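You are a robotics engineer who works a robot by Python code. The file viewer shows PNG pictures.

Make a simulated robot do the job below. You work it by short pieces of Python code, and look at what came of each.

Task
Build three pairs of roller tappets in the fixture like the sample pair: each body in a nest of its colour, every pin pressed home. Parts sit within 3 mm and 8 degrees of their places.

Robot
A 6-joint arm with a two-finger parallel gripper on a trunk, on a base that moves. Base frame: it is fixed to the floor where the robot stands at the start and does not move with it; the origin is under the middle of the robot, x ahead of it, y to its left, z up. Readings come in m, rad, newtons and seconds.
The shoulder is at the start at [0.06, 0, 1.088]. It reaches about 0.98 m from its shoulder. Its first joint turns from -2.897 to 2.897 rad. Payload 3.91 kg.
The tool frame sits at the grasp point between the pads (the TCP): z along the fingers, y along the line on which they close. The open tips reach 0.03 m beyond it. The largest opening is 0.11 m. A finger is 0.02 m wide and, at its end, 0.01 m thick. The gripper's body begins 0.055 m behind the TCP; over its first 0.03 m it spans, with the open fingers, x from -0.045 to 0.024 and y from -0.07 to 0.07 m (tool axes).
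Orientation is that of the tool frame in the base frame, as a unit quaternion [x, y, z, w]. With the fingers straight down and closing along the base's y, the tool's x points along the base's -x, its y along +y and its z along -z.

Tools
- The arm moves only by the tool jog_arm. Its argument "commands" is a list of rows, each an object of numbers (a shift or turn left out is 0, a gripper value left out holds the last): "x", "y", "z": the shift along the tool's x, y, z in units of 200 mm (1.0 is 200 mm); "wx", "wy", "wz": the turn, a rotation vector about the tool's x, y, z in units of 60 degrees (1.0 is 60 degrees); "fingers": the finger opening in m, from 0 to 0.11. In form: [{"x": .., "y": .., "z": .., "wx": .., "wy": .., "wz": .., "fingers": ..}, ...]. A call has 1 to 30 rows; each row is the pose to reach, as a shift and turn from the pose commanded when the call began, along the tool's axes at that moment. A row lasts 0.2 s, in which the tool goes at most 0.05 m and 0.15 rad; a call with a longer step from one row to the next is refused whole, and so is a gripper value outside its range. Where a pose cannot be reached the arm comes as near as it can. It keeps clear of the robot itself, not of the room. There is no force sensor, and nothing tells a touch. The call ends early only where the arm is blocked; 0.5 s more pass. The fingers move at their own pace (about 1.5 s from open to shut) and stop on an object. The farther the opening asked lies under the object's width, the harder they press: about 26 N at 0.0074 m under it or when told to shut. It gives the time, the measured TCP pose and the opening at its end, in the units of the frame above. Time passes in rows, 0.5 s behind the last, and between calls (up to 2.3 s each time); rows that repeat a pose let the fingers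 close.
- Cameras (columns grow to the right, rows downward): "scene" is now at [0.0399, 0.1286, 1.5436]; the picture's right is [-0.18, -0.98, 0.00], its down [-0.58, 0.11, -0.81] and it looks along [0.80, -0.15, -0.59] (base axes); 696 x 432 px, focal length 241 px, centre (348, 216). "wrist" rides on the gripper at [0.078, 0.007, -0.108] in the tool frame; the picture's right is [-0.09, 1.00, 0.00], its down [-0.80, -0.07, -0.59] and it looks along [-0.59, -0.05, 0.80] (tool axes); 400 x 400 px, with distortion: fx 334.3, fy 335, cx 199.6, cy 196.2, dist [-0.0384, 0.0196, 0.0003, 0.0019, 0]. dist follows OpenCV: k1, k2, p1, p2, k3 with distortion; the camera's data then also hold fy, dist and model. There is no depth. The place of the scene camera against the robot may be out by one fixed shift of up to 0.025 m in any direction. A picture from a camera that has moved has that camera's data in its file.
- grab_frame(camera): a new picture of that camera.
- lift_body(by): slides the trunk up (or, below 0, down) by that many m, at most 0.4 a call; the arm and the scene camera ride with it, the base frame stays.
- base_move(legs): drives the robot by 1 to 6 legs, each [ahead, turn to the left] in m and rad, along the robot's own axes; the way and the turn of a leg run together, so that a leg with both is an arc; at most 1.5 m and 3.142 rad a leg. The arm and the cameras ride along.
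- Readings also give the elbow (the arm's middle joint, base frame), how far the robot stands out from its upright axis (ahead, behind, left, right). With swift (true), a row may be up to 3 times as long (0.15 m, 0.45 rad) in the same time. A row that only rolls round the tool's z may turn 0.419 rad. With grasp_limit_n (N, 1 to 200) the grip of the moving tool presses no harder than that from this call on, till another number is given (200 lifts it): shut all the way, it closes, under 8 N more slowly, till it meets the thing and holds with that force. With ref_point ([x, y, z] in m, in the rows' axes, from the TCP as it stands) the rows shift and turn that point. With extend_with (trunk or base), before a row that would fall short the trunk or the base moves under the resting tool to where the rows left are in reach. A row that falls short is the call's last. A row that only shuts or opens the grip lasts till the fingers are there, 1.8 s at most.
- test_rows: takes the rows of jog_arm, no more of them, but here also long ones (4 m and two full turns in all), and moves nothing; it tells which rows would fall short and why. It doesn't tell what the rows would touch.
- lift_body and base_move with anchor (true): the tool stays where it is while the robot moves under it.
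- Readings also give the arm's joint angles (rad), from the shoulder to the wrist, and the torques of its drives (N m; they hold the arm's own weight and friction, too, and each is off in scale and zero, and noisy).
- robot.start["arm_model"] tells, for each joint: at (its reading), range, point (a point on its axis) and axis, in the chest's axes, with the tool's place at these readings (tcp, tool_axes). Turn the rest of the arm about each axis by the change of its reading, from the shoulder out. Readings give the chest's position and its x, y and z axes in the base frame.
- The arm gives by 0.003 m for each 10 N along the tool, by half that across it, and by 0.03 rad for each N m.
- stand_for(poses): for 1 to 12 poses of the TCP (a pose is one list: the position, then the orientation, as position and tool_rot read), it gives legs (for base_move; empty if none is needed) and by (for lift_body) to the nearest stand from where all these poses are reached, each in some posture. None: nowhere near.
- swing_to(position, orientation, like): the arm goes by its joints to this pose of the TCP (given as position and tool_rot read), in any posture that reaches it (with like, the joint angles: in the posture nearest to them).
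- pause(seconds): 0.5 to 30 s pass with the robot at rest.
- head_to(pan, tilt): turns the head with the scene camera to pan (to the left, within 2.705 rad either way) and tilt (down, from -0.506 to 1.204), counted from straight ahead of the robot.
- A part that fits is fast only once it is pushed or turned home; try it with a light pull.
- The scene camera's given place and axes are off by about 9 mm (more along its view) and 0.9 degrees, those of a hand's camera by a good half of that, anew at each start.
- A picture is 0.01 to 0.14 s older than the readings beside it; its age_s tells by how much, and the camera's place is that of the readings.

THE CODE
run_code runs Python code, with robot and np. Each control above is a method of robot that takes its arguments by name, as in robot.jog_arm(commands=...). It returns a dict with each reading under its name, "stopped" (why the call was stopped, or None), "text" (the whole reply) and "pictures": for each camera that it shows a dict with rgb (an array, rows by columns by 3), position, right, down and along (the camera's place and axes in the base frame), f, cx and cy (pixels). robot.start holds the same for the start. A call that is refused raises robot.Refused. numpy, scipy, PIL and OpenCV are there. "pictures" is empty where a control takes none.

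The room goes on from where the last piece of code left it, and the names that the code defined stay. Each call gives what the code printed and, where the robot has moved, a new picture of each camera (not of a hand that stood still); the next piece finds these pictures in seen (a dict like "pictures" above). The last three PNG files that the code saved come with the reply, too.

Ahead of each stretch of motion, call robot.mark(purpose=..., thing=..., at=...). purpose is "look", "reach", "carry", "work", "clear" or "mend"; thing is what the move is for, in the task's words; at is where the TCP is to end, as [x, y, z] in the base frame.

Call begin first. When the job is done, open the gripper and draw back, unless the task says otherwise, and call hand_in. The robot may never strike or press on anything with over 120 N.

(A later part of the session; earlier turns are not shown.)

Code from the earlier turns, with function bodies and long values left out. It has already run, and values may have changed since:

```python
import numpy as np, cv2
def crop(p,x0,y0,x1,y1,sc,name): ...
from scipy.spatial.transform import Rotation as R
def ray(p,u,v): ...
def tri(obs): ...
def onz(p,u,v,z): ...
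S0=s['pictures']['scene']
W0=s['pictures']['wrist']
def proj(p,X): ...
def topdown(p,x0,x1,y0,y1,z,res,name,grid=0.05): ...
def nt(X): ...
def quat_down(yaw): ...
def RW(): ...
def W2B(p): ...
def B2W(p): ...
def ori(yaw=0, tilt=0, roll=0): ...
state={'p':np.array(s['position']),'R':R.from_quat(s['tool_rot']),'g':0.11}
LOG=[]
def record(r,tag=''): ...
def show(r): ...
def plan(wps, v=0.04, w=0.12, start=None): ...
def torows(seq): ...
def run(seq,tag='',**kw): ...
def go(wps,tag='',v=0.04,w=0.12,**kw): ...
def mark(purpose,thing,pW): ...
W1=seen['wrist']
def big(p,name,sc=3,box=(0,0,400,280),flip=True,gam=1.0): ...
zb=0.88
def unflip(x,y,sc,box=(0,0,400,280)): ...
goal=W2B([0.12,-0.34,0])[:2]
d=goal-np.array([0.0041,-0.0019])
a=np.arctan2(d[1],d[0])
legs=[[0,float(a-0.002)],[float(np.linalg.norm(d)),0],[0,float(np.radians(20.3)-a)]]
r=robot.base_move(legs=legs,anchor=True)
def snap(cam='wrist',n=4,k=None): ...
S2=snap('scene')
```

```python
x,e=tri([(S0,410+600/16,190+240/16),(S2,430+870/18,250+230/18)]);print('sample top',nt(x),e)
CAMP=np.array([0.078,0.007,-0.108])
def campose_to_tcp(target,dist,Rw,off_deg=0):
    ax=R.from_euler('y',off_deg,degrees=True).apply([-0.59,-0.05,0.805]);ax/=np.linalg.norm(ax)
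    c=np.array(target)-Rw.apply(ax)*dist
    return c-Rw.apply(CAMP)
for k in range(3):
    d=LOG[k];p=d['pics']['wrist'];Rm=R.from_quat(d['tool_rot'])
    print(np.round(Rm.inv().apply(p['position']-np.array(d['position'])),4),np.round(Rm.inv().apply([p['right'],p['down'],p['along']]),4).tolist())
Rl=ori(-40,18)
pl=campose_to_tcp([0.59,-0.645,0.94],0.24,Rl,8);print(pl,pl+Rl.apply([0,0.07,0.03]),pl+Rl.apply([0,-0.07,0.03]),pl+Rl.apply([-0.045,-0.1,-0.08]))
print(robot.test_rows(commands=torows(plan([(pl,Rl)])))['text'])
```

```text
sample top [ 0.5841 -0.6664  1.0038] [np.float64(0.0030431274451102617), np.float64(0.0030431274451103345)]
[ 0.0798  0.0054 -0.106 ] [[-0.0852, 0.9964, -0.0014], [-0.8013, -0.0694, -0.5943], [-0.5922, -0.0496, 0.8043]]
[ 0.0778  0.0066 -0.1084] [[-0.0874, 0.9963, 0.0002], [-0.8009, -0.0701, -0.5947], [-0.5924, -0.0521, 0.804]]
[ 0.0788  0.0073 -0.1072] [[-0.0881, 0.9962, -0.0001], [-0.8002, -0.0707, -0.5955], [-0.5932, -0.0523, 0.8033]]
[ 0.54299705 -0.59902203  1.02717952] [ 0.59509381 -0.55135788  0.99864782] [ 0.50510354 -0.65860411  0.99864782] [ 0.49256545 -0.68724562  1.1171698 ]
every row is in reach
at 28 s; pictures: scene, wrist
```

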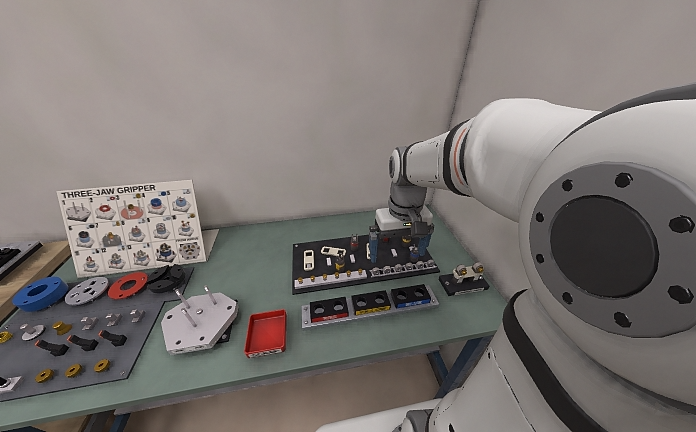

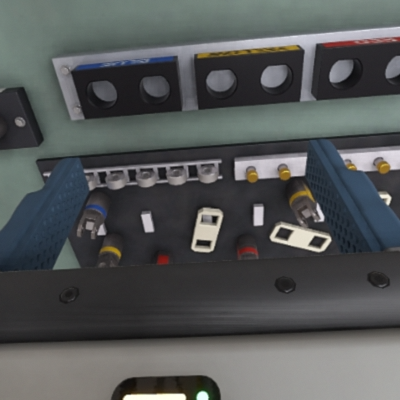

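```python
pl=pl+[0,0,0.008]
mark('look','sample pair',pl)
r=go([(pl,Rl)],'sample')
W3=snap('wrist')
big(W3,'a.png',4,gam=0.8)
```

```text
# 3 t 29.4 W [ 0.5396 -0.602   1.0343] err mm [-3.4 -3.  -0.9] rot err deg [ 0.3   0.12 -0.16] grip 0.11 q [0.668, 0.194, 0.0, 2.194, -0.017, 0.447, 0.045] chest z 1.0892 stopped None
at 29 s; pictures: scene, wrist, a.png
```

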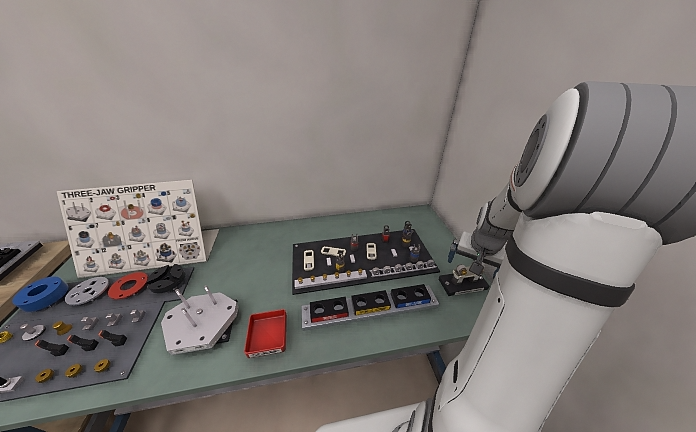

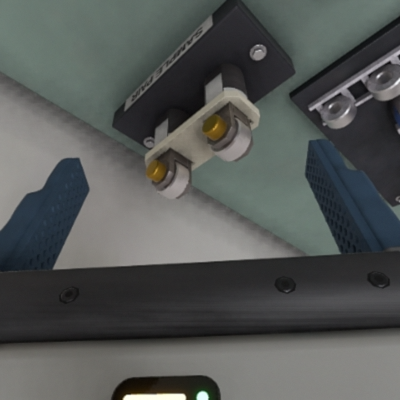

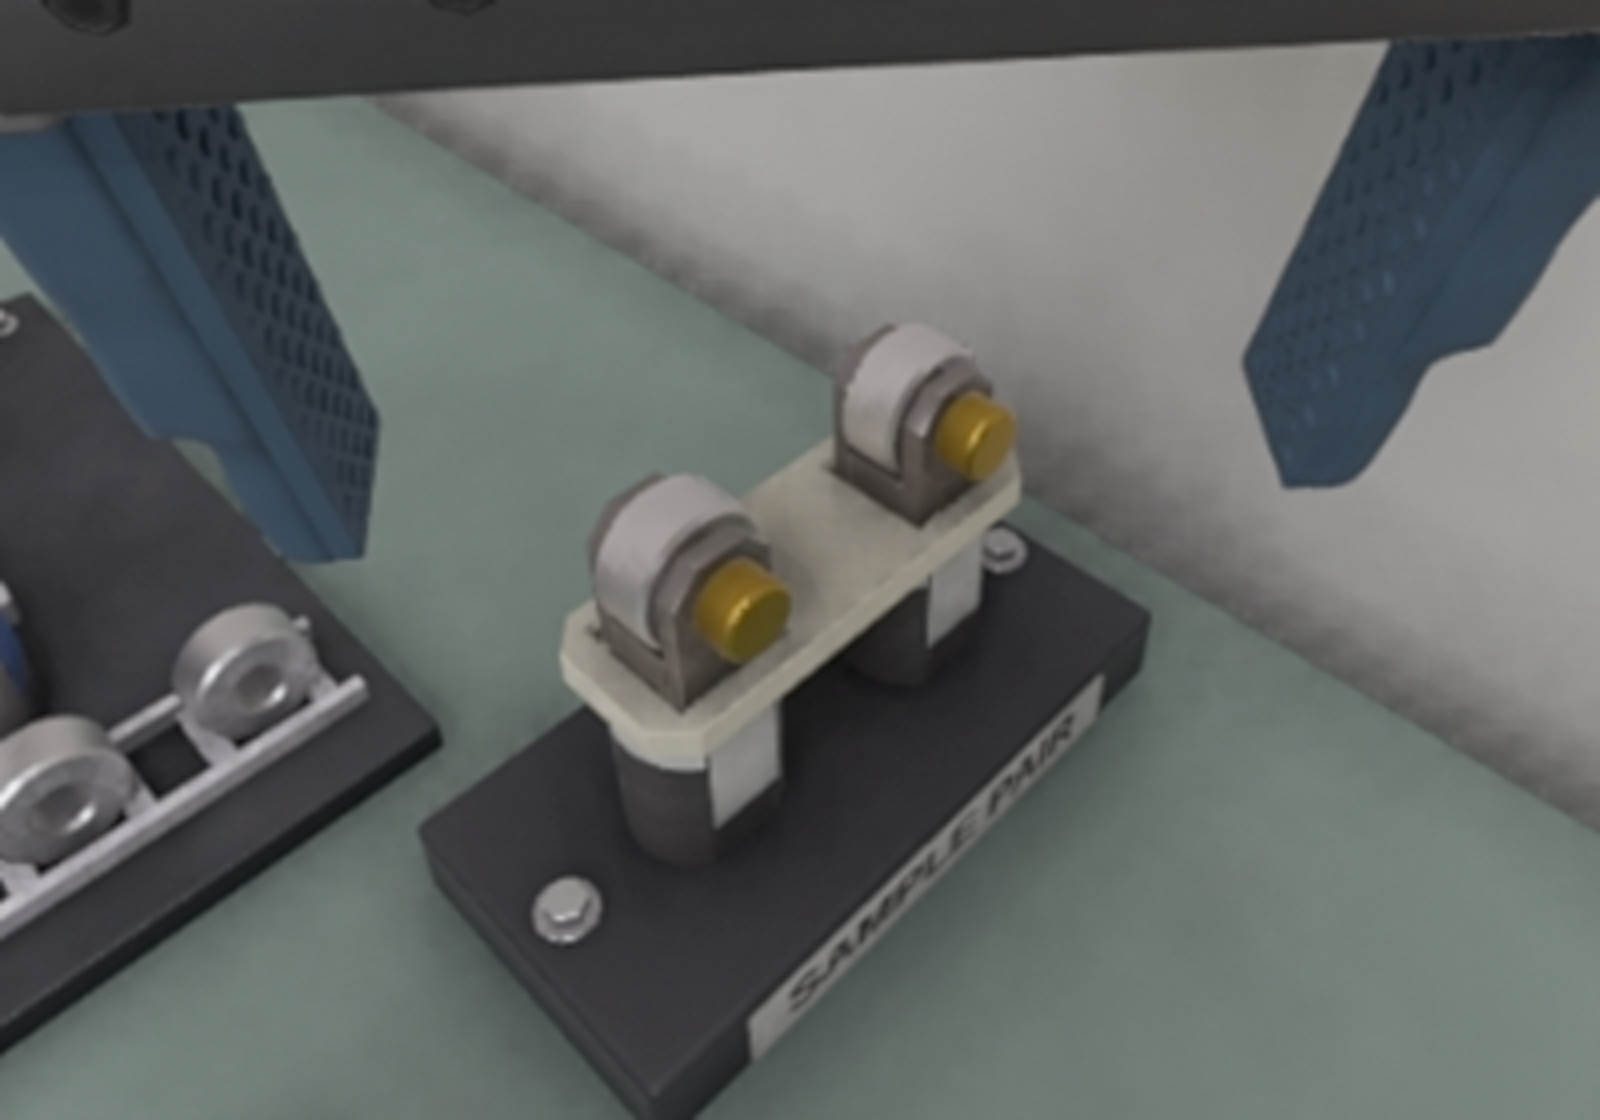

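```python
S3=snap('scene',6)
big(S3,'a.png',10,(285,215,445,300),flip=False,gam=0.7)
big(W3,'b.png',10,(130,70,270,210),gam=0.7)
for k in range(4):
    d=LOG[k];p=d['pics']['wrist'];Rm=d['cmd_R']
    Rc=R.from_matrix(np.array([p['right'],p['down'],p['along']]).T)
    print(np.round(Rm.inv().apply(p['position']-d['cmd_p']),4),np.round((Rm.inv()*Rc).as_rotvec(degrees=True),2), np.round(R.from_quat(d['tool_rot']).inv().apply(p['position']-np.array(d['position'])),4),np.round((R.from_quat(d['tool_rot']).inv()*Rc).as_rotvec(degrees=True),2))
```

```text
[ 0.0798  0.0054 -0.106 ] [-27.69 -30.03  91.37] [ 0.0798  0.0054 -0.106 ] [-27.69 -30.03  91.37]
[ 0.0801  0.0059 -0.1091] [-27.38 -29.99  91.36] [ 0.0778  0.0066 -0.1084] [-27.61 -30.16  91.46]
[ 0.0802  0.0051 -0.1083] [-27.49 -30.04  91.64] [ 0.0788  0.0073 -0.1072] [-27.66 -30.21  91.49]
[ 0.0797  0.0016 -0.1084] [-27.3  -29.84  91.8 ] [ 0.0794  0.006  -0.1086] [-27.5  -30.06  91.52]
at 29 s; pictures: a.png, b.png
```

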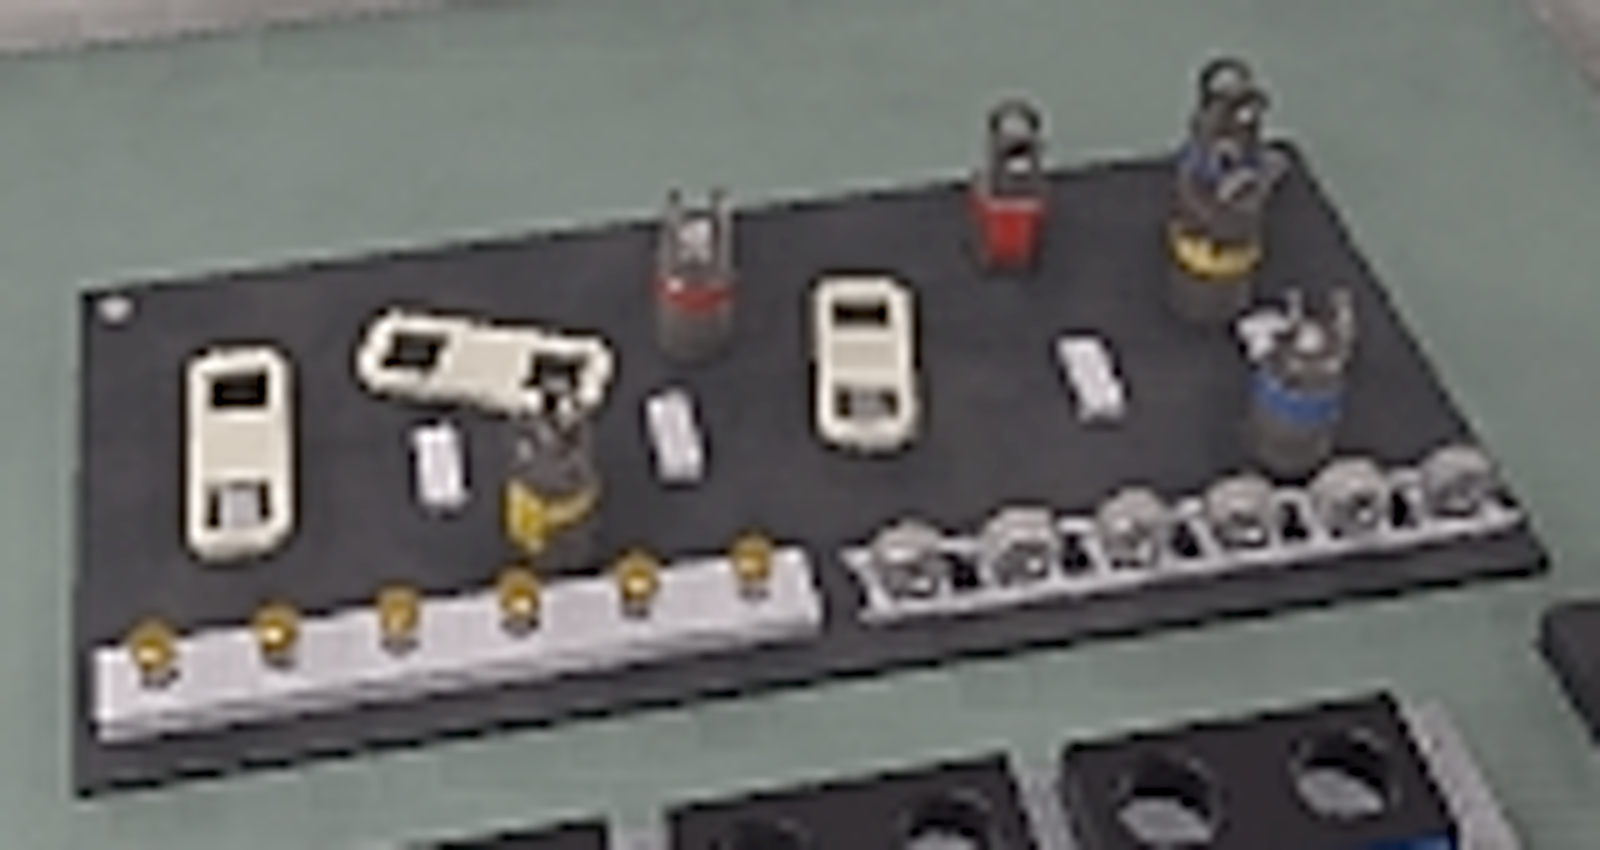

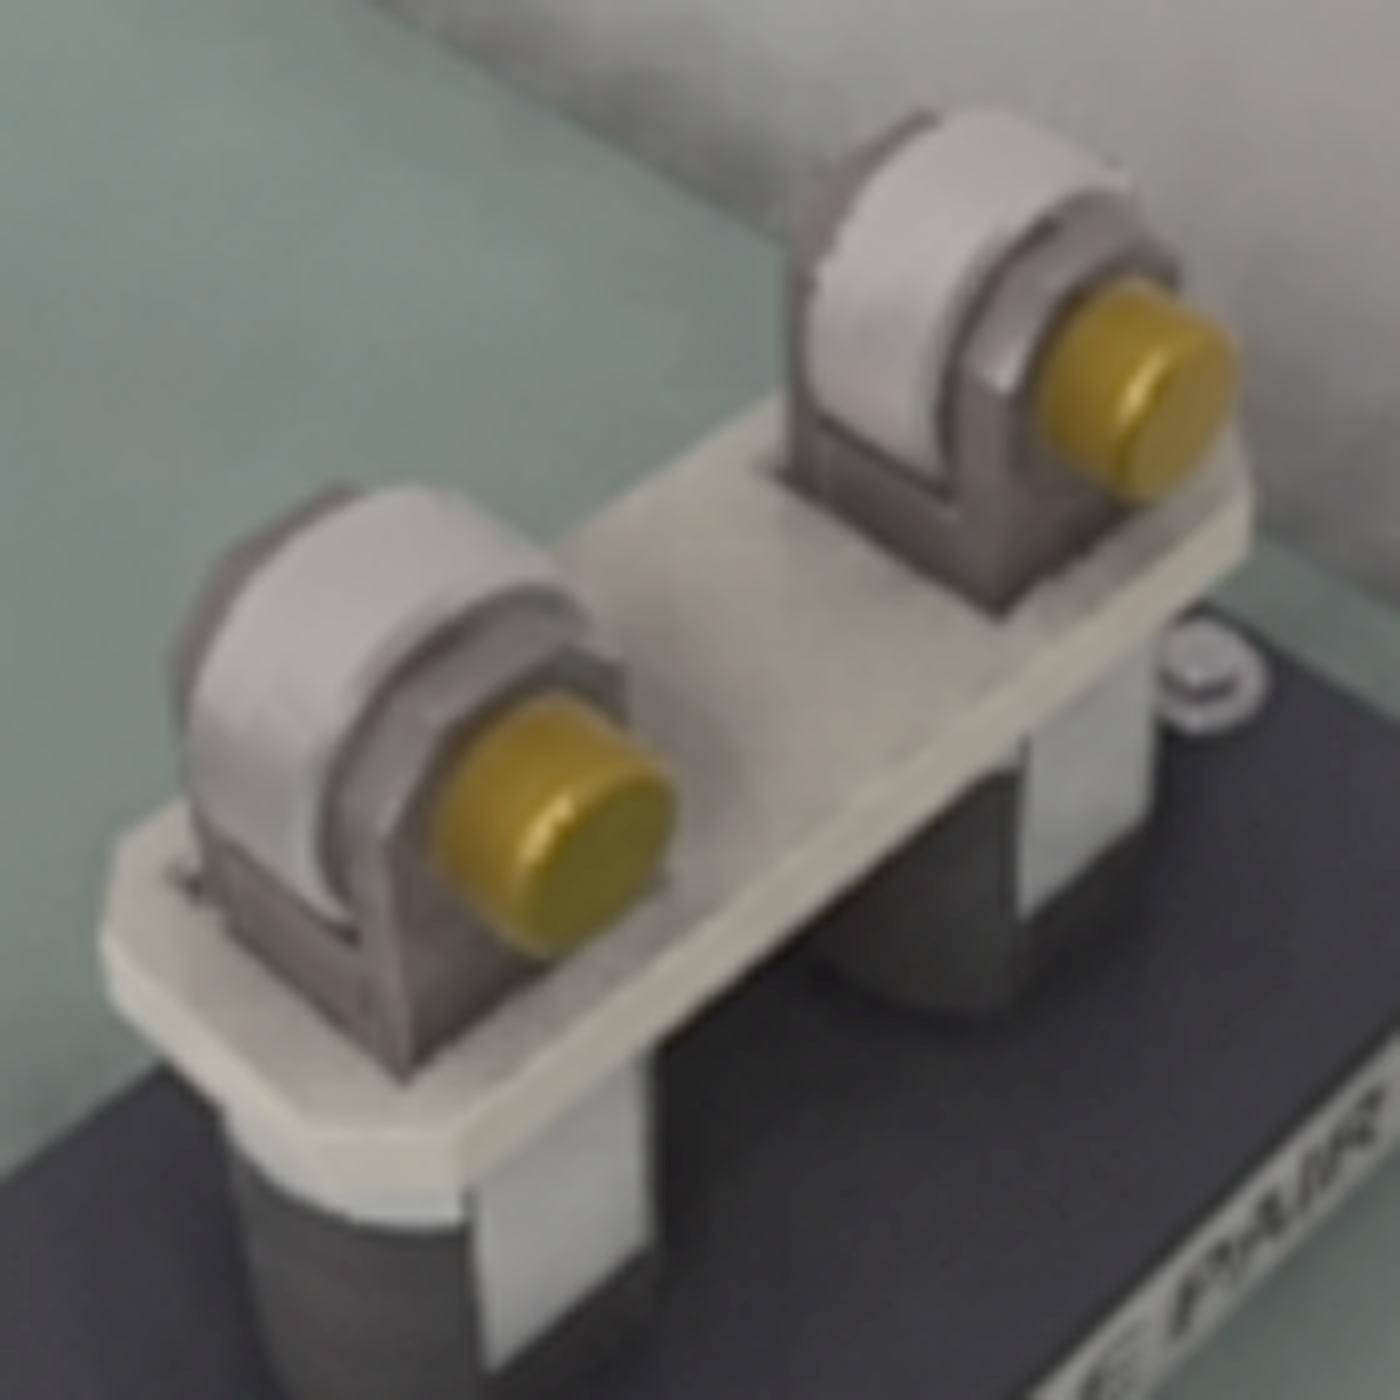

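```python
# the commanded pose was re-based by the base move; adopt the mean offset seen since
state['p']=state['p']+W2B([-0.0015,-0.0025,0])
p4=[0.76,-0.47,1.07];R4=ori(0,-18)
mark('look','tappet bodies',p4)
r=go([([0.60,-0.565,1.07],ori(-28,7)),(p4,R4)],'mat right')
W4=snap('wrist')
big(W4,'a.png',4,gam=0.7)
```

```text
# 4 t 31.9 W [ 0.7592 -0.4692  1.069 ] err mm [-0.8  0.8 -1. ] rot err deg [-0.21  0.27 -0.05] grip 0.11 q [0.232, 0.744, 0.0, 1.183, -0.073, 1.524, -0.216] chest z 1.0892 stopped None
at 32 s; pictures: scene, wrist, a.png
```

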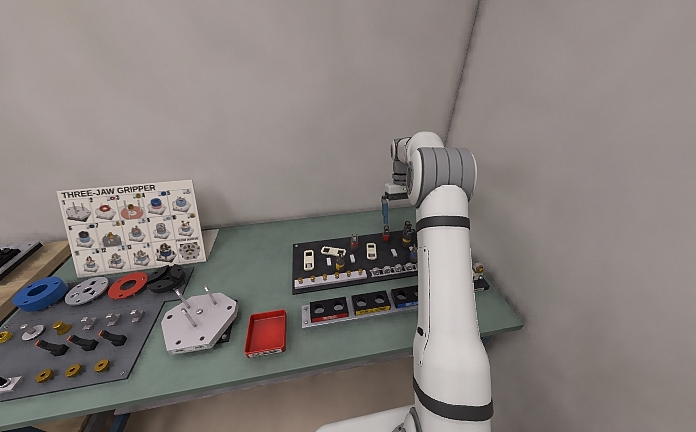

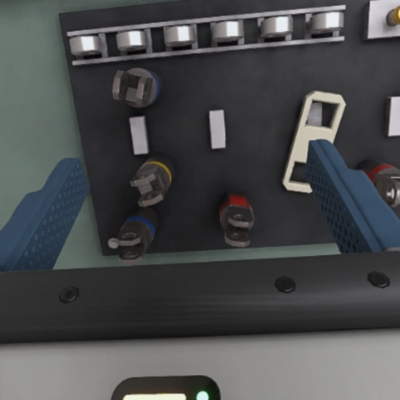

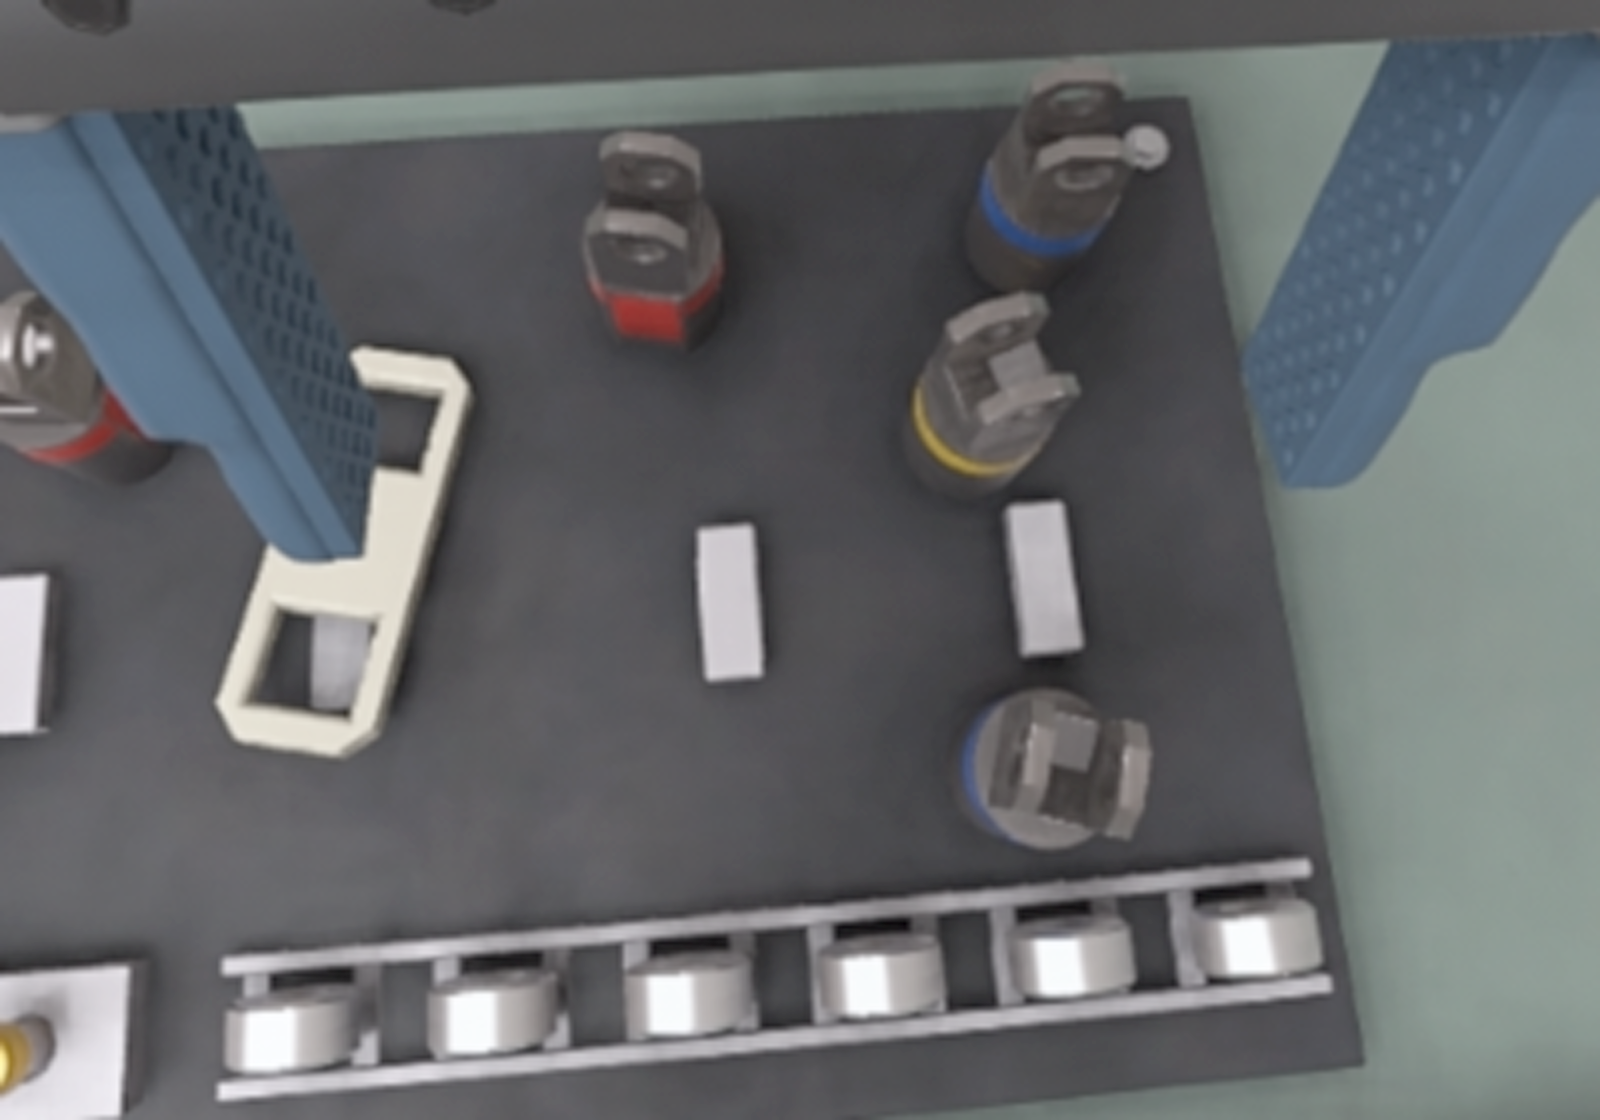

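```python
from scipy.optimize import least_squares
from scipy.ndimage import map_coordinates, gaussian_filter
KF=(334.3,335.0,199.6,196.2);KD=np.array([-0.0384,0.0196,0.0003,0.0019,0])
def given(k):
    p=LOG[k]['pics']['wrist']
    return B2W(p['position']),RW().inv()*R.from_matrix(np.array([p['right'],p['down'],p['along']]).T)
def reading(k):
    return B2W(LOG[k]['position']),RW().inv()*R.from_quat(LOG[k]['tool_rot'])
def getM0():
    ps=[];rs=[]
    for k,d in enumerate(LOG):
        if 'wrist' in d['pics']:
            pc,Rc=given(k);pt,Rt=reading(k);ps.append(Rt.inv().apply(pc-pt));rs.append(Rt.inv()*Rc)
    return np.mean(ps,0),R.concatenate(rs).mean(),np.std(ps,0)
M0p,M0R,sd=getM0();print(M0p,sd,M0R.as_rotvec(degrees=True))
def tcp_est(k):
    pc,Rc=given(k);pt,Rt=reading(k);R2=Rc*M0R.inv()
    Rm=R.concatenate([Rt,R2]).mean();return (pt+pc-Rm.apply(M0p))/2,Rm
def pcam(Xc):
    x=Xc[...,0]/Xc[...,2];y=Xc[...,1]/Xc[...,2];k1,k2,p1,p2,_=KD;r2=x*x+y*y;f=1+k1*r2+k2*r2*r2
    return np.stack([KF[0]*(x*f+2*p1*x*y+p2*(r2+2*x*x))+KF[2],KF[1]*(y*f+p1*(r2+2*y*y)+2*p2*x*y)+KF[3]],-1)
def mount(e): return M0p+e[:3],R.from_rotvec(e[3:6])*M0R
U=lambda x,y:unflip(x,y,4)
obs={ # name:{view:(u,v)}
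'matFR':{1:U(1455,474),4:U(1363,1063),3:U(440,728)},
'matBR':{4:U(1187,98),3:U(30,295)},
'b5a':{1:U(984,190),4:U(697,527)},'b5b':{1:U(1022,187),4:U(753,523)},'b5c':{1:U(1039,258),4:U(763,678)},'b5d':{1:U(999,261),4:U(706,681)},
'b3b':{1:U(588,213),4:U(48,575)},'b3c':{1:U(586,285),4:U(38,731)},
'b6a':{1:U(1175,180),4:U(1005,505)},
'prB':{1:U(661,397),4:U(134,963)},
'rrLB':{1:U(712,409),4:U(223,966)},'rrLF':{1:U(718,472),4:U(219,1091)},'rrRF':{1:U(1428,424),4:U(1332,985),3:U(364,683)},'rrRB':{4:U(1309,867),3:U(308,622)},
'sBL':{1:U(1450,538),3:U(420,828)},'sFL':{1:U(1535,757),3:U(655,1095),0:(80+545/4,130+500/4)},'sbolt':{1:U(1521,633),3:U(567,905)},
'pb1':{1:U(1336,840),0:(80+641/4-.4,130+431/4-.4)},'pb2':{1:U(1291,683),0:(80+677/4-.4,130+497/4-.4)},'pFR':{1:U(1391,885),0:(80+607/4-.4,130+419/4-.4)},
}
del obs['sFL'][0]
def rayW(pc,Rc,u,v):
    K=np.array([[KF[0],0,KF[2]],[0,KF[1],KF[3]],[0,0,1]])
    x,y=cv2.undistortPoints(np.array([[[u,v]]],float),K,KD)[0,0];d=Rc.apply([x,y,1]);return pc,d/np.linalg.norm(d)
def triW(rs):
    A=np.zeros((3,3));b=np.zeros(3)
    for o,d in rs: M=np.eye(3)-np.outer(d,d);A+=M;b+=M@o
    return np.linalg.solve(A,b)
names=list(obs);vs=[0,1,3,4];T={k:tcp_est(k) for k in vs}
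X0=np.array([triW([rayW(*given(k),*uv) for k,uv in obs[n].items()]) for n in names])
def res(x,fin=False):
    mp,mR=mount(x[:6]);out=[x[:3]/0.004,x[3:6]/0.007];X=x[6+6*len(vs):].reshape(-1,3)
    for i,k in enumerate(vs):
        d=x[6+6*i:12+6*i];pt=T[k][0]+d[:3];Rt=R.from_rotvec(d[3:])*T[k][1];pc=pt+Rt.apply(mp);Rc=Rt*mR
        out+=[d[:3]/0.0006,d[3:]/0.0012]
        for j,n in enumerate(names):
            if k in obs[n]: out.append((pcam(Rc.inv().apply(X[j]-pc))-obs[n][k])/0.4)
    return np.concatenate(out)
sol=least_squares(res,np.r_[np.zeros(6+6*len(vs)),X0.ravel()],x_scale=0.001)
cov=np.linalg.inv(sol.jac.T@sol.jac)
print('cost',sol.cost*2,len(sol.fun)-len(sol.x));print('mount',np.round(sol.x[:6]*1000,2),np.round(np.sqrt(np.diag(cov))[:6]*1000,2))
for n,x in zip(names,sol.x[6+6*len(vs):].reshape(-1,3)): print(n,np.round(x,4))
E=sol.x[:6].copy()
big(W4,'a.png',10,(280,125,400,270),flip=True,gam=0.8)
big(W4,'b.png',10,(0,135,120,280),flip=True,gam=0.8)
mp,mR=mount(E)
for X in [(-.01,.055,.03),(.01,.055,.03),(-.01,-.055,.03),(.01,-.055,.03)]: print(X,pcam(mR.inv().apply(np.array(X)-mp)))
```

```text
[ 0.0788695   0.0060841  -0.10758061] [0.00069431 0.00078295 0.00093128] [-27.65223286 -30.09463008  91.48175561]
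cost 19.535940604266877 24
mount [ 4.79 -0.51 -3.54  2.32  8.84  2.88] [2.02 2.52 3.33 3.87 3.72 3.09]
matFR [ 0.6401 -0.5916  0.8825]
matBR [ 0.873  -0.5921  0.8843]
b5a [ 0.7677 -0.4546  0.8926]
b5b [ 0.7672 -0.4678  0.8939]
b5c [ 0.7324 -0.4674  0.8953]
b5d [ 0.7331 -0.4543  0.8937]
b3b [ 0.7679 -0.3086  0.8941]
b3c [ 0.7342 -0.3088  0.8941]
b6a [ 0.767  -0.5267  0.8926]
prB [ 0.6856 -0.3328  0.895 ]
rrLB [ 0.683  -0.3491  0.8897]
rrLF [ 0.6591 -0.3494  0.89  ]
rrRF [ 0.6571 -0.5854  0.8885]
rrRB [ 0.6814 -0.5852  0.8886]
sBL [ 0.6117 -0.5724  0.8972]
sFL [ 0.5445 -0.5724  0.8957]
sbolt [ 0.5797 -0.5821  0.8972]
pb1 [ 0.5286 -0.5107  0.8921]
pb2 [ 0.5723 -0.5107  0.8941]
pFR [ 0.5158 -0.5218  0.8919]
(-0.01, 0.055, 0.03) [315.85339084 174.21515547]
(0.01, 0.055, 0.03) [320.63041607 137.80302745]
(-0.01, -0.055, 0.03) [100.03440146 190.28868272]
(0.01, -0.055, 0.03) [ 89.21355552 156.43912316]
at 32 s; pictures: a.png, b.png
```

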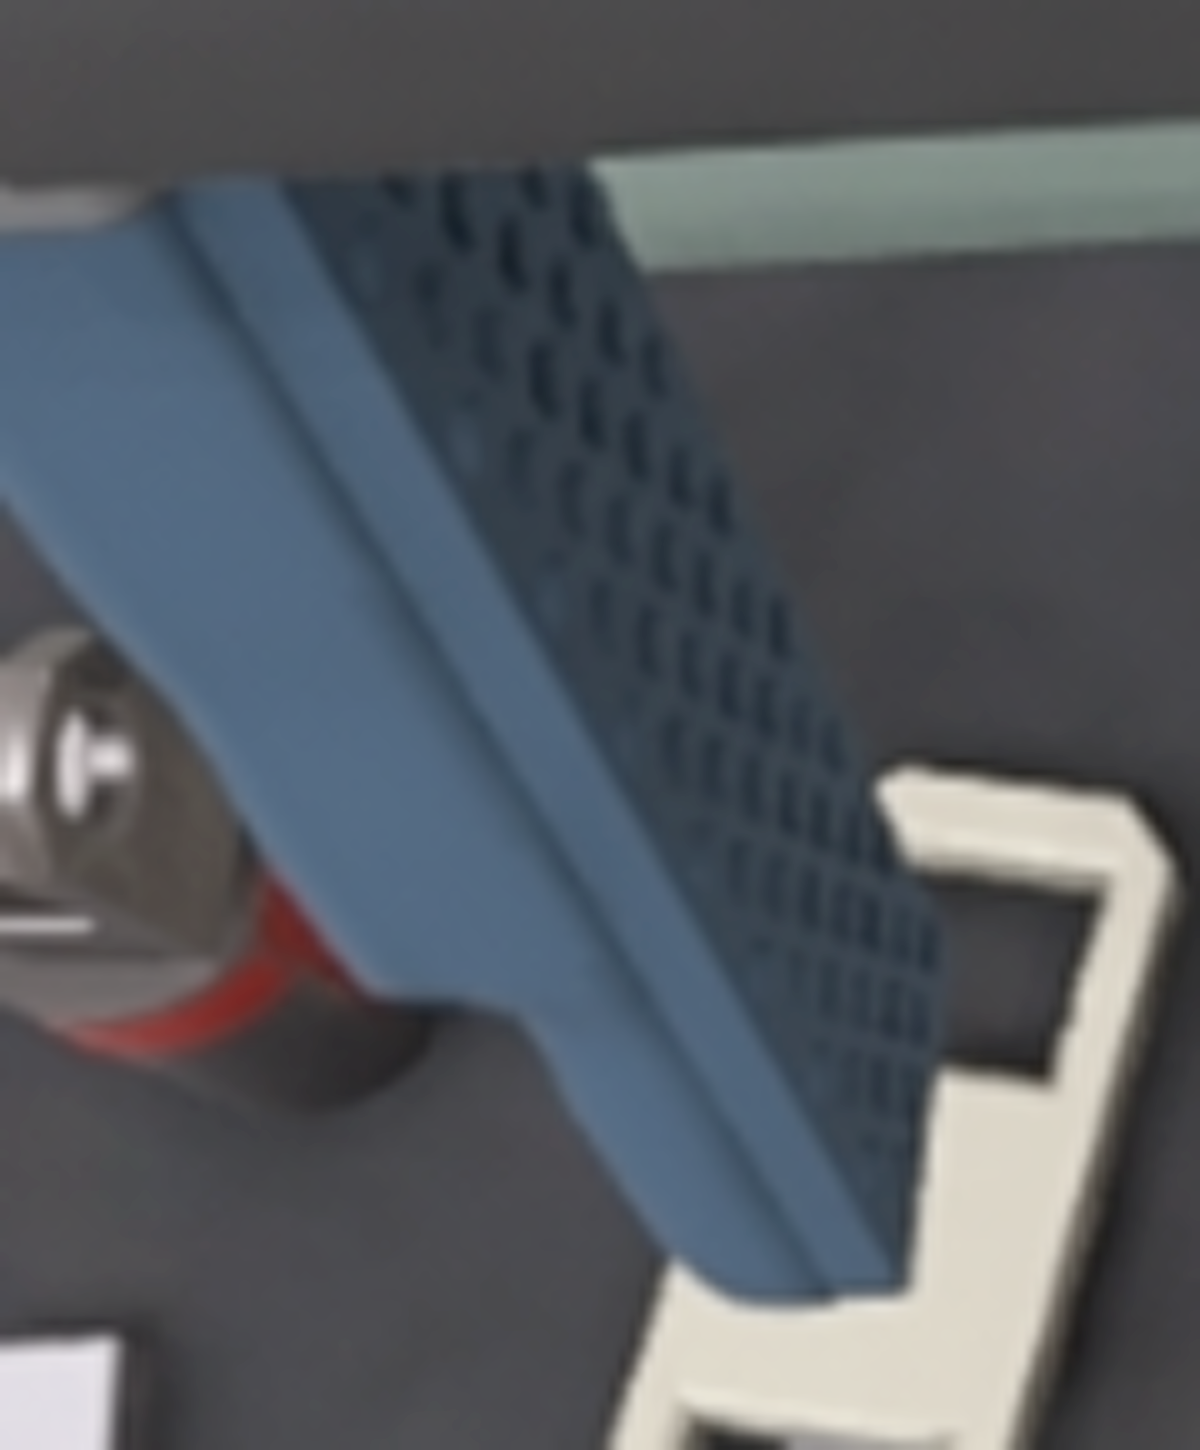

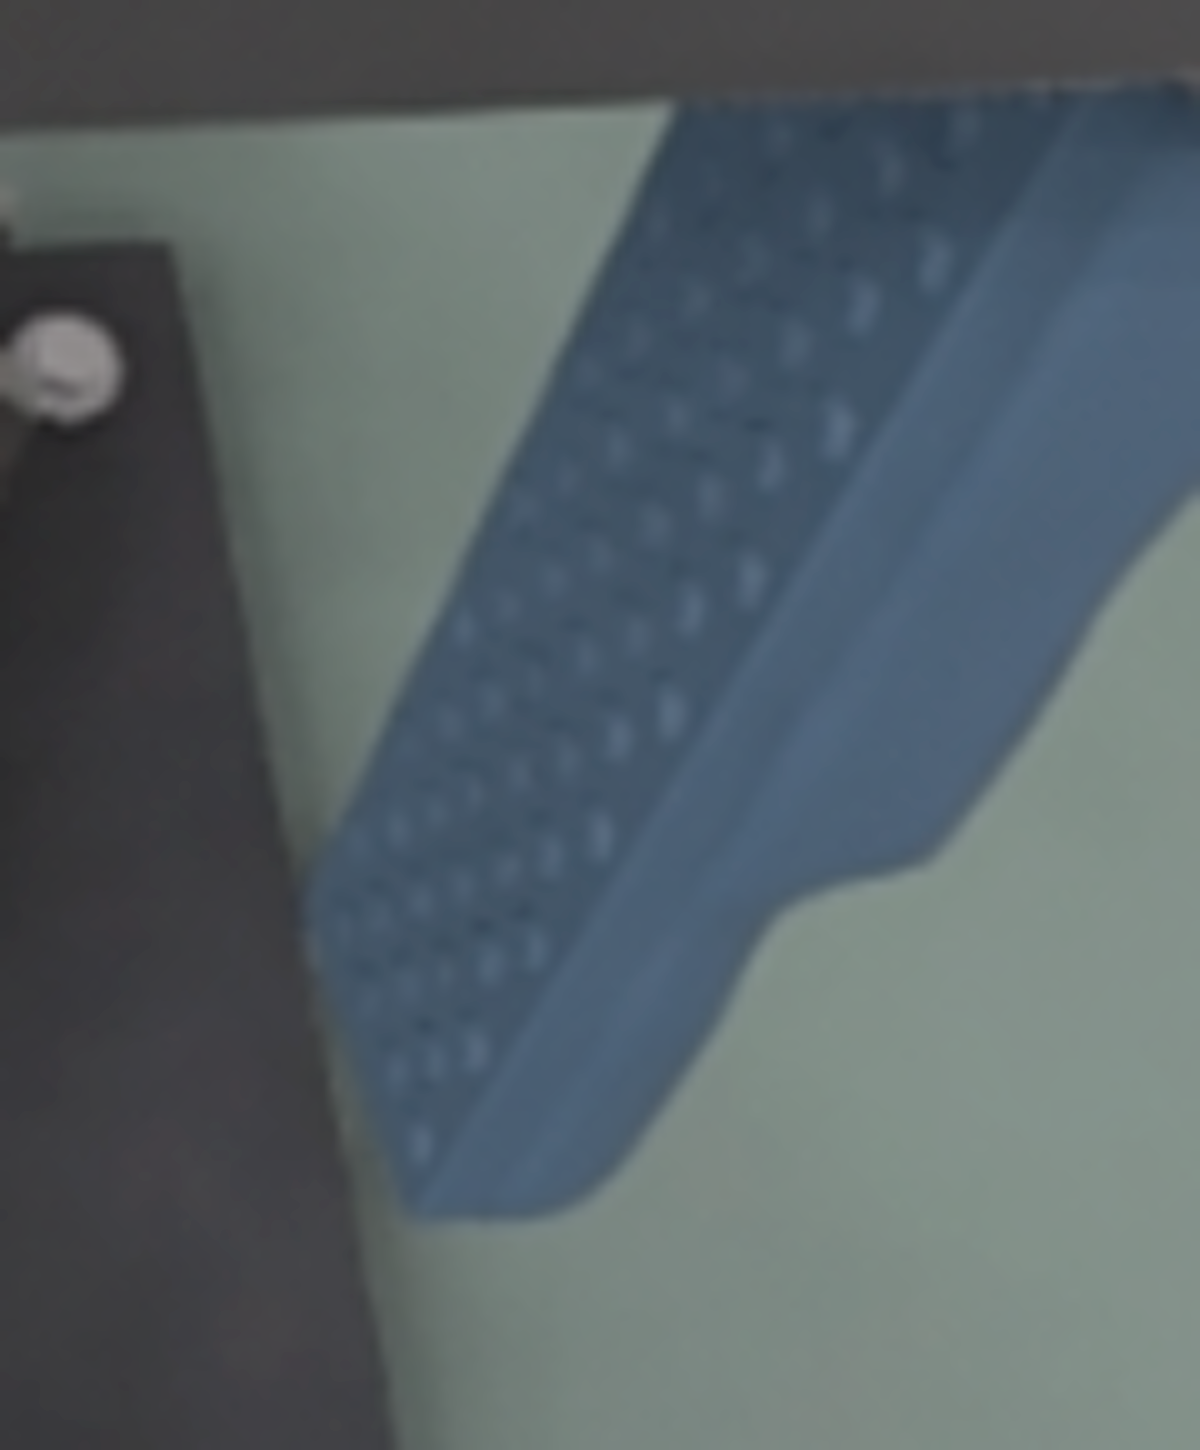

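```python
lib=r'''
import numpy as np, cv2
from scipy.spatial.transform import Rotation as R
from scipy.optimize import least_squares
from scipy.ndimage import map_coordinates, gaussian_filter
from PIL import Image
def seg(a,b,n,m=0.08):
    a=np.array(a,float);b=np.array(b,float);f=np.linspace(m,1-m,n)[:,None]
    return a+(b-a)*f,np.repeat([(b-a)/(np.linalg.norm(b-a)+1e-12)],n,0)
def arc(c,u,v,r,a0,a1,n):
    a=np.radians(a0+(a1-a0)*(np.arange(n)+.5)/n)[:,None];u=np.array(u,float);v=np.array(v,float)
    return np.array(c,float)+r*(np.cos(a)*u+np.sin(a)*v),-np.sin(a)*u+np.cos(a)*v
def poly(pts,n,closed=True,m=0.12):
    L=[seg(pts[i],pts[(i+1)%len(pts)],n if np.isscalar(n) else n[i],m) for i in range(len(pts)-(0 if closed else 1))]
    return cat(L)
def cat(L): return np.concatenate([l[0] for l in L]),np.concatenate([l[1] for l in L])
def xf(e,p,Rm): return Rm.apply(e[0])+p,Rm.apply(e[1])
def rect(n0,n1,t0,t1,z,a,b): return poly([(n0,t0,z),(n1,t0,z),(n1,t1,z),(n0,t1,z)],[a,b,a,b],m=0.06)
def sil(c0,ax,r,L,cam,n):
    c0=np.array(c0,float);ax=np.array(ax,float);d=cam-c0;d=d-ax*(d@ax);D=np.linalg.norm(d);u=d/D;v=np.cross(ax,u);c=min(r/D,.999);s_=np.sqrt(1-c*c)
    return cat([seg(c0+r*(c*u+sg*s_*v),c0+r*(c*u+sg*s_*v)+ax*L,n) for sg in(1,-1)])
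# convex solids: (N,d) with N.x<=d
def box(lo,hi): return np.r_[np.eye(3),-np.eye(3)],np.r_[hi,-np.array(lo,float)]
def prism(pts,u,v,w,w0,w1):
    pts=np.array(pts,float);c=pts.mean(0);N=[];D=[];u=np.array(u,float);v=np.array(v,float);w=np.array(w,float)
    for i in range(len(pts)):
        e=pts[(i+1)%len(pts)]-pts[i];nn=np.array([e[1],-e[0]]);nn/=np.linalg.norm(nn)
        if nn@(pts[i]-c)<0: nn=-nn
        N.append(nn[0]*u+nn[1]*v);D.append(nn@pts[i])
    return np.array(N+[w,-w]),np.array(D+[w1,-w0])
def cyl(c,u,v,w,r,L,n=20):
    a=np.arange(n)*2*np.pi/n;N,D=prism(np.c_[r*np.cos(a),r*np.sin(a)],u,v,w,0,L);return N,D+N@np.array(c,float)
def xs(s_,p,Rm): N=Rm.apply(s_[0]);return N,s_[1]+N@p
def hidden(X,cam,solids,eps=0.0003):
    h=np.zeros(len(X),bool)
    for N,D in solids:
        a=N@cam-(D-eps);b=(X-cam)@N.T
        with np.errstate(divide='ignore',invalid='ignore'): t=-a/b
        t0=np.maximum(np.where(b<0,t,-np.inf).max(1),0);t1=np.minimum(np.where(b>0,t,np.inf).min(1),1)
        h|=t0<t1
    return h
EX,EY,EZ=np.eye(3)
def prep(rgb):
    im=(rgb.astype(float)/255)**0.7*255
    y=im@[0.299,0.587,0.114]
    return np.stack([gaussian_filter(c,0.5) for c in (y,0.5*(im[...,0]-y),0.5*(im[...,2]-y))])
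def find_edges(ch,uv,nrm,rad,thr=2.5):
    s_=np.arange(-rad-0.75,rad+0.76,0.25);tg=np.c_[-nrm[:,1],nrm[:,0]];pr=0
    for o in(-0.8,0,0.8):
        P=uv[:,None]+nrm[:,None]*s_[None,:,None]+tg[:,None]*o
        pr=pr+np.stack([map_coordinates(c,[P[...,1],P[...,0]],order=3,mode='nearest',prefilter=False) for c in ch])/3
    g=np.sqrt(((pr[...,4:]-pr[...,:-4])**2).sum(0));sg=s_[2:-2]
    pk=(g[:,1:-1]>=g[:,:-2])&(g[:,1:-1]>g[:,2:])
    sc=np.where(pk,np.sqrt(g[:,1:-1])*np.exp(-0.5*(sg[1:-1]/(0.8*rad))**2),0);i=sc.argmax(1)+1;r_=np.arange(len(uv))
    a,b,c=g[r_,i-1],g[r_,i],g[r_,i+1];off=sg[i]+0.25*np.clip(0.5*(a-c)/(a-2*b+c-1e-9),-1,1)
    return uv+nrm*off[:,None],(sc.max(1)>0)&(b>thr),b
'''
open('vis.py','w').write(lib);exec(lib)
from scipy.ndimage import spline_filter
_ch={}
def chans(k):
    rgb=LOG[k]['pics']['wrist']['rgb'];key=(k,id(rgb))
    if key not in _ch: _ch[key]=np.stack([spline_filter(c,3) for c in prep(rgb)])
    return _ch[key]
def finger_solids(g):
    out=[]
    for sg in(1,-1):
        out.append(prism([(sg*g/2,0.03),(sg*(g/2+0.011),0.03),(sg*(g/2+0.013),-0.06),(sg*g/2,-0.06)],EY,EZ,EX,-0.0102,0.0102))
        out.append(prism([(sg*g/2,0.008),(sg*(g/2+0.019),0.008),(sg*(g/2+0.028),-0.06),(sg*g/2,-0.06)],EY,EZ,EX,-0.0102,0.0112))
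    return out
def inview(uv): return (uv[:,0]>3)&(uv[:,0]<396)&(uv[:,1]>3)&(uv[:,1]<267-uv[:,0]*0.048)
def pose_k(P,k):
    p0,R0=TE[k]
    d=np.array([P.get('d%d_%d'%(k,i),0) for i in range(6)]);pt=p0+d[:3];Rt=R.from_rotvec(d[3:])*R0
    mp,mR=mount(np.array([P['e%d'%i] for i in range(6)]))
    return pt,Rt,pt+Rt.apply(mp),Rt*mR
TE={}
def fit(P,free,views,model,rads=(4,2.5,1.5,1.5),sig=0.35,extra=None,verbose=True,thr=2.5):
    # free: {name:(prior mean or None, sigma)}; model(P,k,cam,pt,Rt,solids:bool)->(edges,solids)
    P=dict(P);names=list(free);pm=np.array([P.get(n,0) if free[n][0] is None else free[n][0] for n in names]);ps=np.array([free[n][1] for n in names])
    for k in views:
        if k not in TE: TE[k]=tcp_est(k)
    x=np.array([P.get(n,0) for n in names],float)
    for rad in rads:
        P.update(zip(names,x));A={}
        for k in views:
            pt,Rt,pc,Rc=pose_k(P,k);(X,Tn),so=model(P,k,pc,pt,Rt,True)
            so=so+[xs(q,pt,Rt) for q in finger_solids(LOG[k]['grip_width'])]
            Xc=Rc.inv().apply(X-pc);uv=pcam(Xc);t2=pcam(Rc.inv().apply(X+Tn*1e-4-pc))-uv;ln=np.linalg.norm(t2,axis=1);t2/=ln[:,None]+1e-12
            ok=(Xc[:,2]>0.03)&(np.abs(Xc[:,:2]).max(1)<0.8*Xc[:,2])&inview(uv)&~hidden(X,pc,so);idx=np.where(ok)[0]
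            if len(idx)==0: continue
            nr=np.c_[-t2[idx,1],t2[idx,0]];q,good,st=find_edges(chans(k),uv[idx],nr,rad,thr)
            A[k]=(idx[good],q[good],nr[good],np.minimum(1,np.sqrt(st[good]/10)))
        def f(x):
            Q=dict(P);Q.update(zip(names,x));out=[]
            for k in A:
                pt,Rt,pc,Rc=pose_k(Q,k);(X,_),_=model(Q,k,pc,pt,Rt,False);idx,q,nr,w=A[k]
                r_=((pcam(Rc.inv().apply(X[idx]-pc))-q)*nr).sum(1)*w/sig
                out.append(np.sign(r_)*np.sqrt(2.0*np.log1p(r_*r_/2.0))*0.6)
            out.append((x-pm)/ps)
            if extra: out.append(extra(Q))
            return np.concatenate(out)
        sol=least_squares(f,x,x_scale=np.minimum(ps,0.002),max_nfev=12);x=sol.x
    P.update(zip(names,x));sd=np.sqrt(np.diag(np.linalg.inv(sol.jac.T@sol.jac)))
    if verbose:
        st={}
        for k in A:
            pt,Rt,pc,Rc=pose_k(P,k);(X,_),_=model(P,k,pc,pt,Rt,False);idx,q,nr,w=A[k]
            st[k]=(len(idx),round(float(np.median(np.abs(((pcam(Rc.inv().apply(X[idx]-pc))-q)*nr).sum(1)))),2))
        print('edges,med px',st)
        print('  '.join('%s=%.2f(%.2f)'%(n,v*1000,s_*1000) for n,v,s_ in zip(names,x,sd) if verbose==2 or not(n[0]=='d' and '_' in n)))
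    return P
def vfree(views,sp=0.0006,sr=0.0012): return {'d%d_%d'%(k,i):(0,sp if i<3 else sr) for k in views for i in range(6)}
def overlay(P,k,model,name=None,sc=4,box_=(0,0,400,280),gam=0.7,auto=None,dots=True):
    if k not in TE: TE[k]=tcp_est(k)
    pt,Rt,pc,Rc=pose_k(P,k);(X,Tn),so=model(P,k,pc,pt,Rt,True);so=so+[xs(q,pt,Rt) for q in finger_solids(LOG[k]['grip_width'])]
    Xc=Rc.inv().apply(X-pc);uv=pcam(Xc);ok=(Xc[:,2]>0.03)&(np.abs(Xc[:,:2]).max(1)<0.8*Xc[:,2])&inview(uv)&~hidden(X,pc,so);uv=uv[ok]
    if auto and len(uv):
        c=(uv.min(0)+uv.max(0))/2;h=int(max(np.ptp(uv,axis=0))/2+10);x0=int(np.clip(c[0]-h,0,400-2*h)) if h<200 else 0;y0=int(np.clip(c[1]-h,0,400-2*h)) if h<200 else 0;h=min(h,200);box_=(x0,y0,x0+2*h,y0+2*h);sc=auto/(2*h)
    x0,y0,x1,y1=box_;im=cv2.resize(LOG[k]['pics']['wrist']['rgb'][y0:y1,x0:x1],None,fx=sc,fy=sc,interpolation=cv2.INTER_CUBIC);im=(255*(im/255.)**gam).astype(np.uint8)
    if dots:
        for u,v in uv: cv2.circle(im,(int(((u-x0+.5)*sc-.5)*16),int(((v-y0+.5)*sc-.5)*16)),22,(0,255,0),-1,cv2.LINE_AA,4)
    im=im[::-1,::-1].copy()
    if name: Image.fromarray(im).save(name)
    return im
# finger corners into the point fit
FC=[((.01,.055,.03),(308.65,140.45)),((-.01,.055,.03),(304.25,175.95)),((.01,-.055,.03),(77.65,157.25)),((-.01,-.055,.03),(88.95,188.95))]
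def res2(x):
    mp,mR=mount(x[:6]);w,zt,xo=x[-3:]
    return np.r_[res(x[:-3]),np.concatenate([(pcam(mR.inv().apply(np.array([xo+np.sign(X[0])*w,X[1],zt])-mp))-uv)/0.4 for X,uv in FC]),(w-0.01)/0.0005,(zt-0.03)/0.0005,xo/0.0003]
sol2=least_squares(res2,np.r_[sol.x,0.01,0.03,0],x_scale=0.001);cov=np.linalg.inv(sol2.jac.T@sol2.jac)
print('cost',sol2.cost*2,len(sol2.fun)-len(sol2.x));print('mount',np.round(sol2.x[:6]*1000,2),np.round(np.sqrt(np.diag(cov))[:6]*1000,2),sol2.x[-3:],np.round(sol2.fun[-11:],1))
for n,x in zip(names,sol2.x[6+6*len(vs):-3].reshape(-1,3)): print(n,np.round(x,4))
P={'e%d'%i:sol2.x[i] for i in range(6)}
for k in range(5): TE[k]=tcp_est(k)
def onzW(k,u,v,z,P_=None):
    if k not in TE: TE[k]=tcp_est(k)
    _,_,pc,Rc=pose_k(P_ or P,k);o,d=rayW(pc,Rc,u,v);return o+d*(z-o[2])/d[2]
for nm,xy,z in [('blue BR',(1263,646),.92),('blue FR',(1316,835),.92),('blue BL',(872,676),.92),('yel BR',(806,682),.92),('yel BL',(401,711),.92),('yel FL',(385,916),.92),('red BR',(332,715),.92),('h1',(1194,743),.92),('h2',(983,760),.92),('h3',(716,780),.92),('h4',(494,797),.92),('h5',(216,820),.92),('h4L',(428,797),.92),('h4 flat',(494,859),.92),('plBR',(1313,641),.892),('prF',(665,466),.895),('pin6',(591,403),.912),('pin5',(462,410),.912),('pin2',(64,435),.912)]:
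    print(nm,np.round(onzW(1,*U(*xy),z),4))
```

```text
cost 35.99903969690529 32
mount [ 5.09  5.78 -3.28  9.83  6.75 -3.38] [0.57 0.56 0.58 2.81 2.73 1.88] [9.64483441e-03 2.98308969e-02 2.95123529e-05] [-0.5  0.2  0.3 -1.1  0.6 -0.6 -0.3  1.5 -0.7 -0.3  0.1]
matFR [ 0.6419 -0.5872  0.8833]
matBR [ 0.8764 -0.5872  0.8824]
b5a [ 0.7682 -0.4492  0.8935]
b5b [ 0.7678 -0.4624  0.8949]
b5c [ 0.7331 -0.4621  0.8961]
b5d [ 0.7337 -0.4491  0.8944]
b3b [ 0.7673 -0.3034  0.8941]
b3c [ 0.7336 -0.3038  0.8941]
b6a [ 0.768  -0.5212  0.8939]
prB [ 0.6853 -0.3281  0.895 ]
rrLB [ 0.6828 -0.3445  0.8897]
rrLF [ 0.659  -0.3449  0.8899]
rrRF [ 0.6588 -0.5809  0.8892]
rrRB [ 0.683  -0.5806  0.8889]
sBL [ 0.6132 -0.568   0.8983]
sFL [ 0.5462 -0.5681  0.8977]
sbolt [ 0.5812 -0.5776  0.899 ]
pb1 [ 0.5293 -0.5059  0.8949]
pb2 [ 0.5727 -0.5055  0.8969]
pFR [ 0.5167 -0.517   0.8947]
blue BR [ 0.5764 -0.4906  0.92  ]
blue FR [ 0.5259 -0.49    0.92  ]
blue BL [ 0.5767 -0.383   0.92  ]
yel BR [ 0.5764 -0.3653  0.92  ]
yel BL [ 0.5765 -0.2587  0.92  ]
yel FL [ 0.5255 -0.2593  0.92  ]
red BR [ 0.5767 -0.2408  0.92  ]
h1 [ 0.5516 -0.4649  0.92  ]
h2 [ 0.5518 -0.4091  0.92  ]
h3 [ 0.5522 -0.3402  0.92  ]
h4 [ 0.5522 -0.2841  0.92  ]
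h5 [ 0.5515 -0.215   0.92  ]
h4L [ 0.5534 -0.2675  0.92  ]
h4 flat [ 0.5369 -0.2848  0.92  ]
plBR [ 0.5875 -0.5176  0.892 ]
prF [ 0.6602 -0.3281  0.895 ]
pin6 [ 0.6744 -0.3066  0.912 ]
pin5 [ 0.6748 -0.2669  0.912 ]
pin2 [ 0.6745 -0.1459  0.912 ]
at 32 s; pictures: none, as the robot has not moved
```

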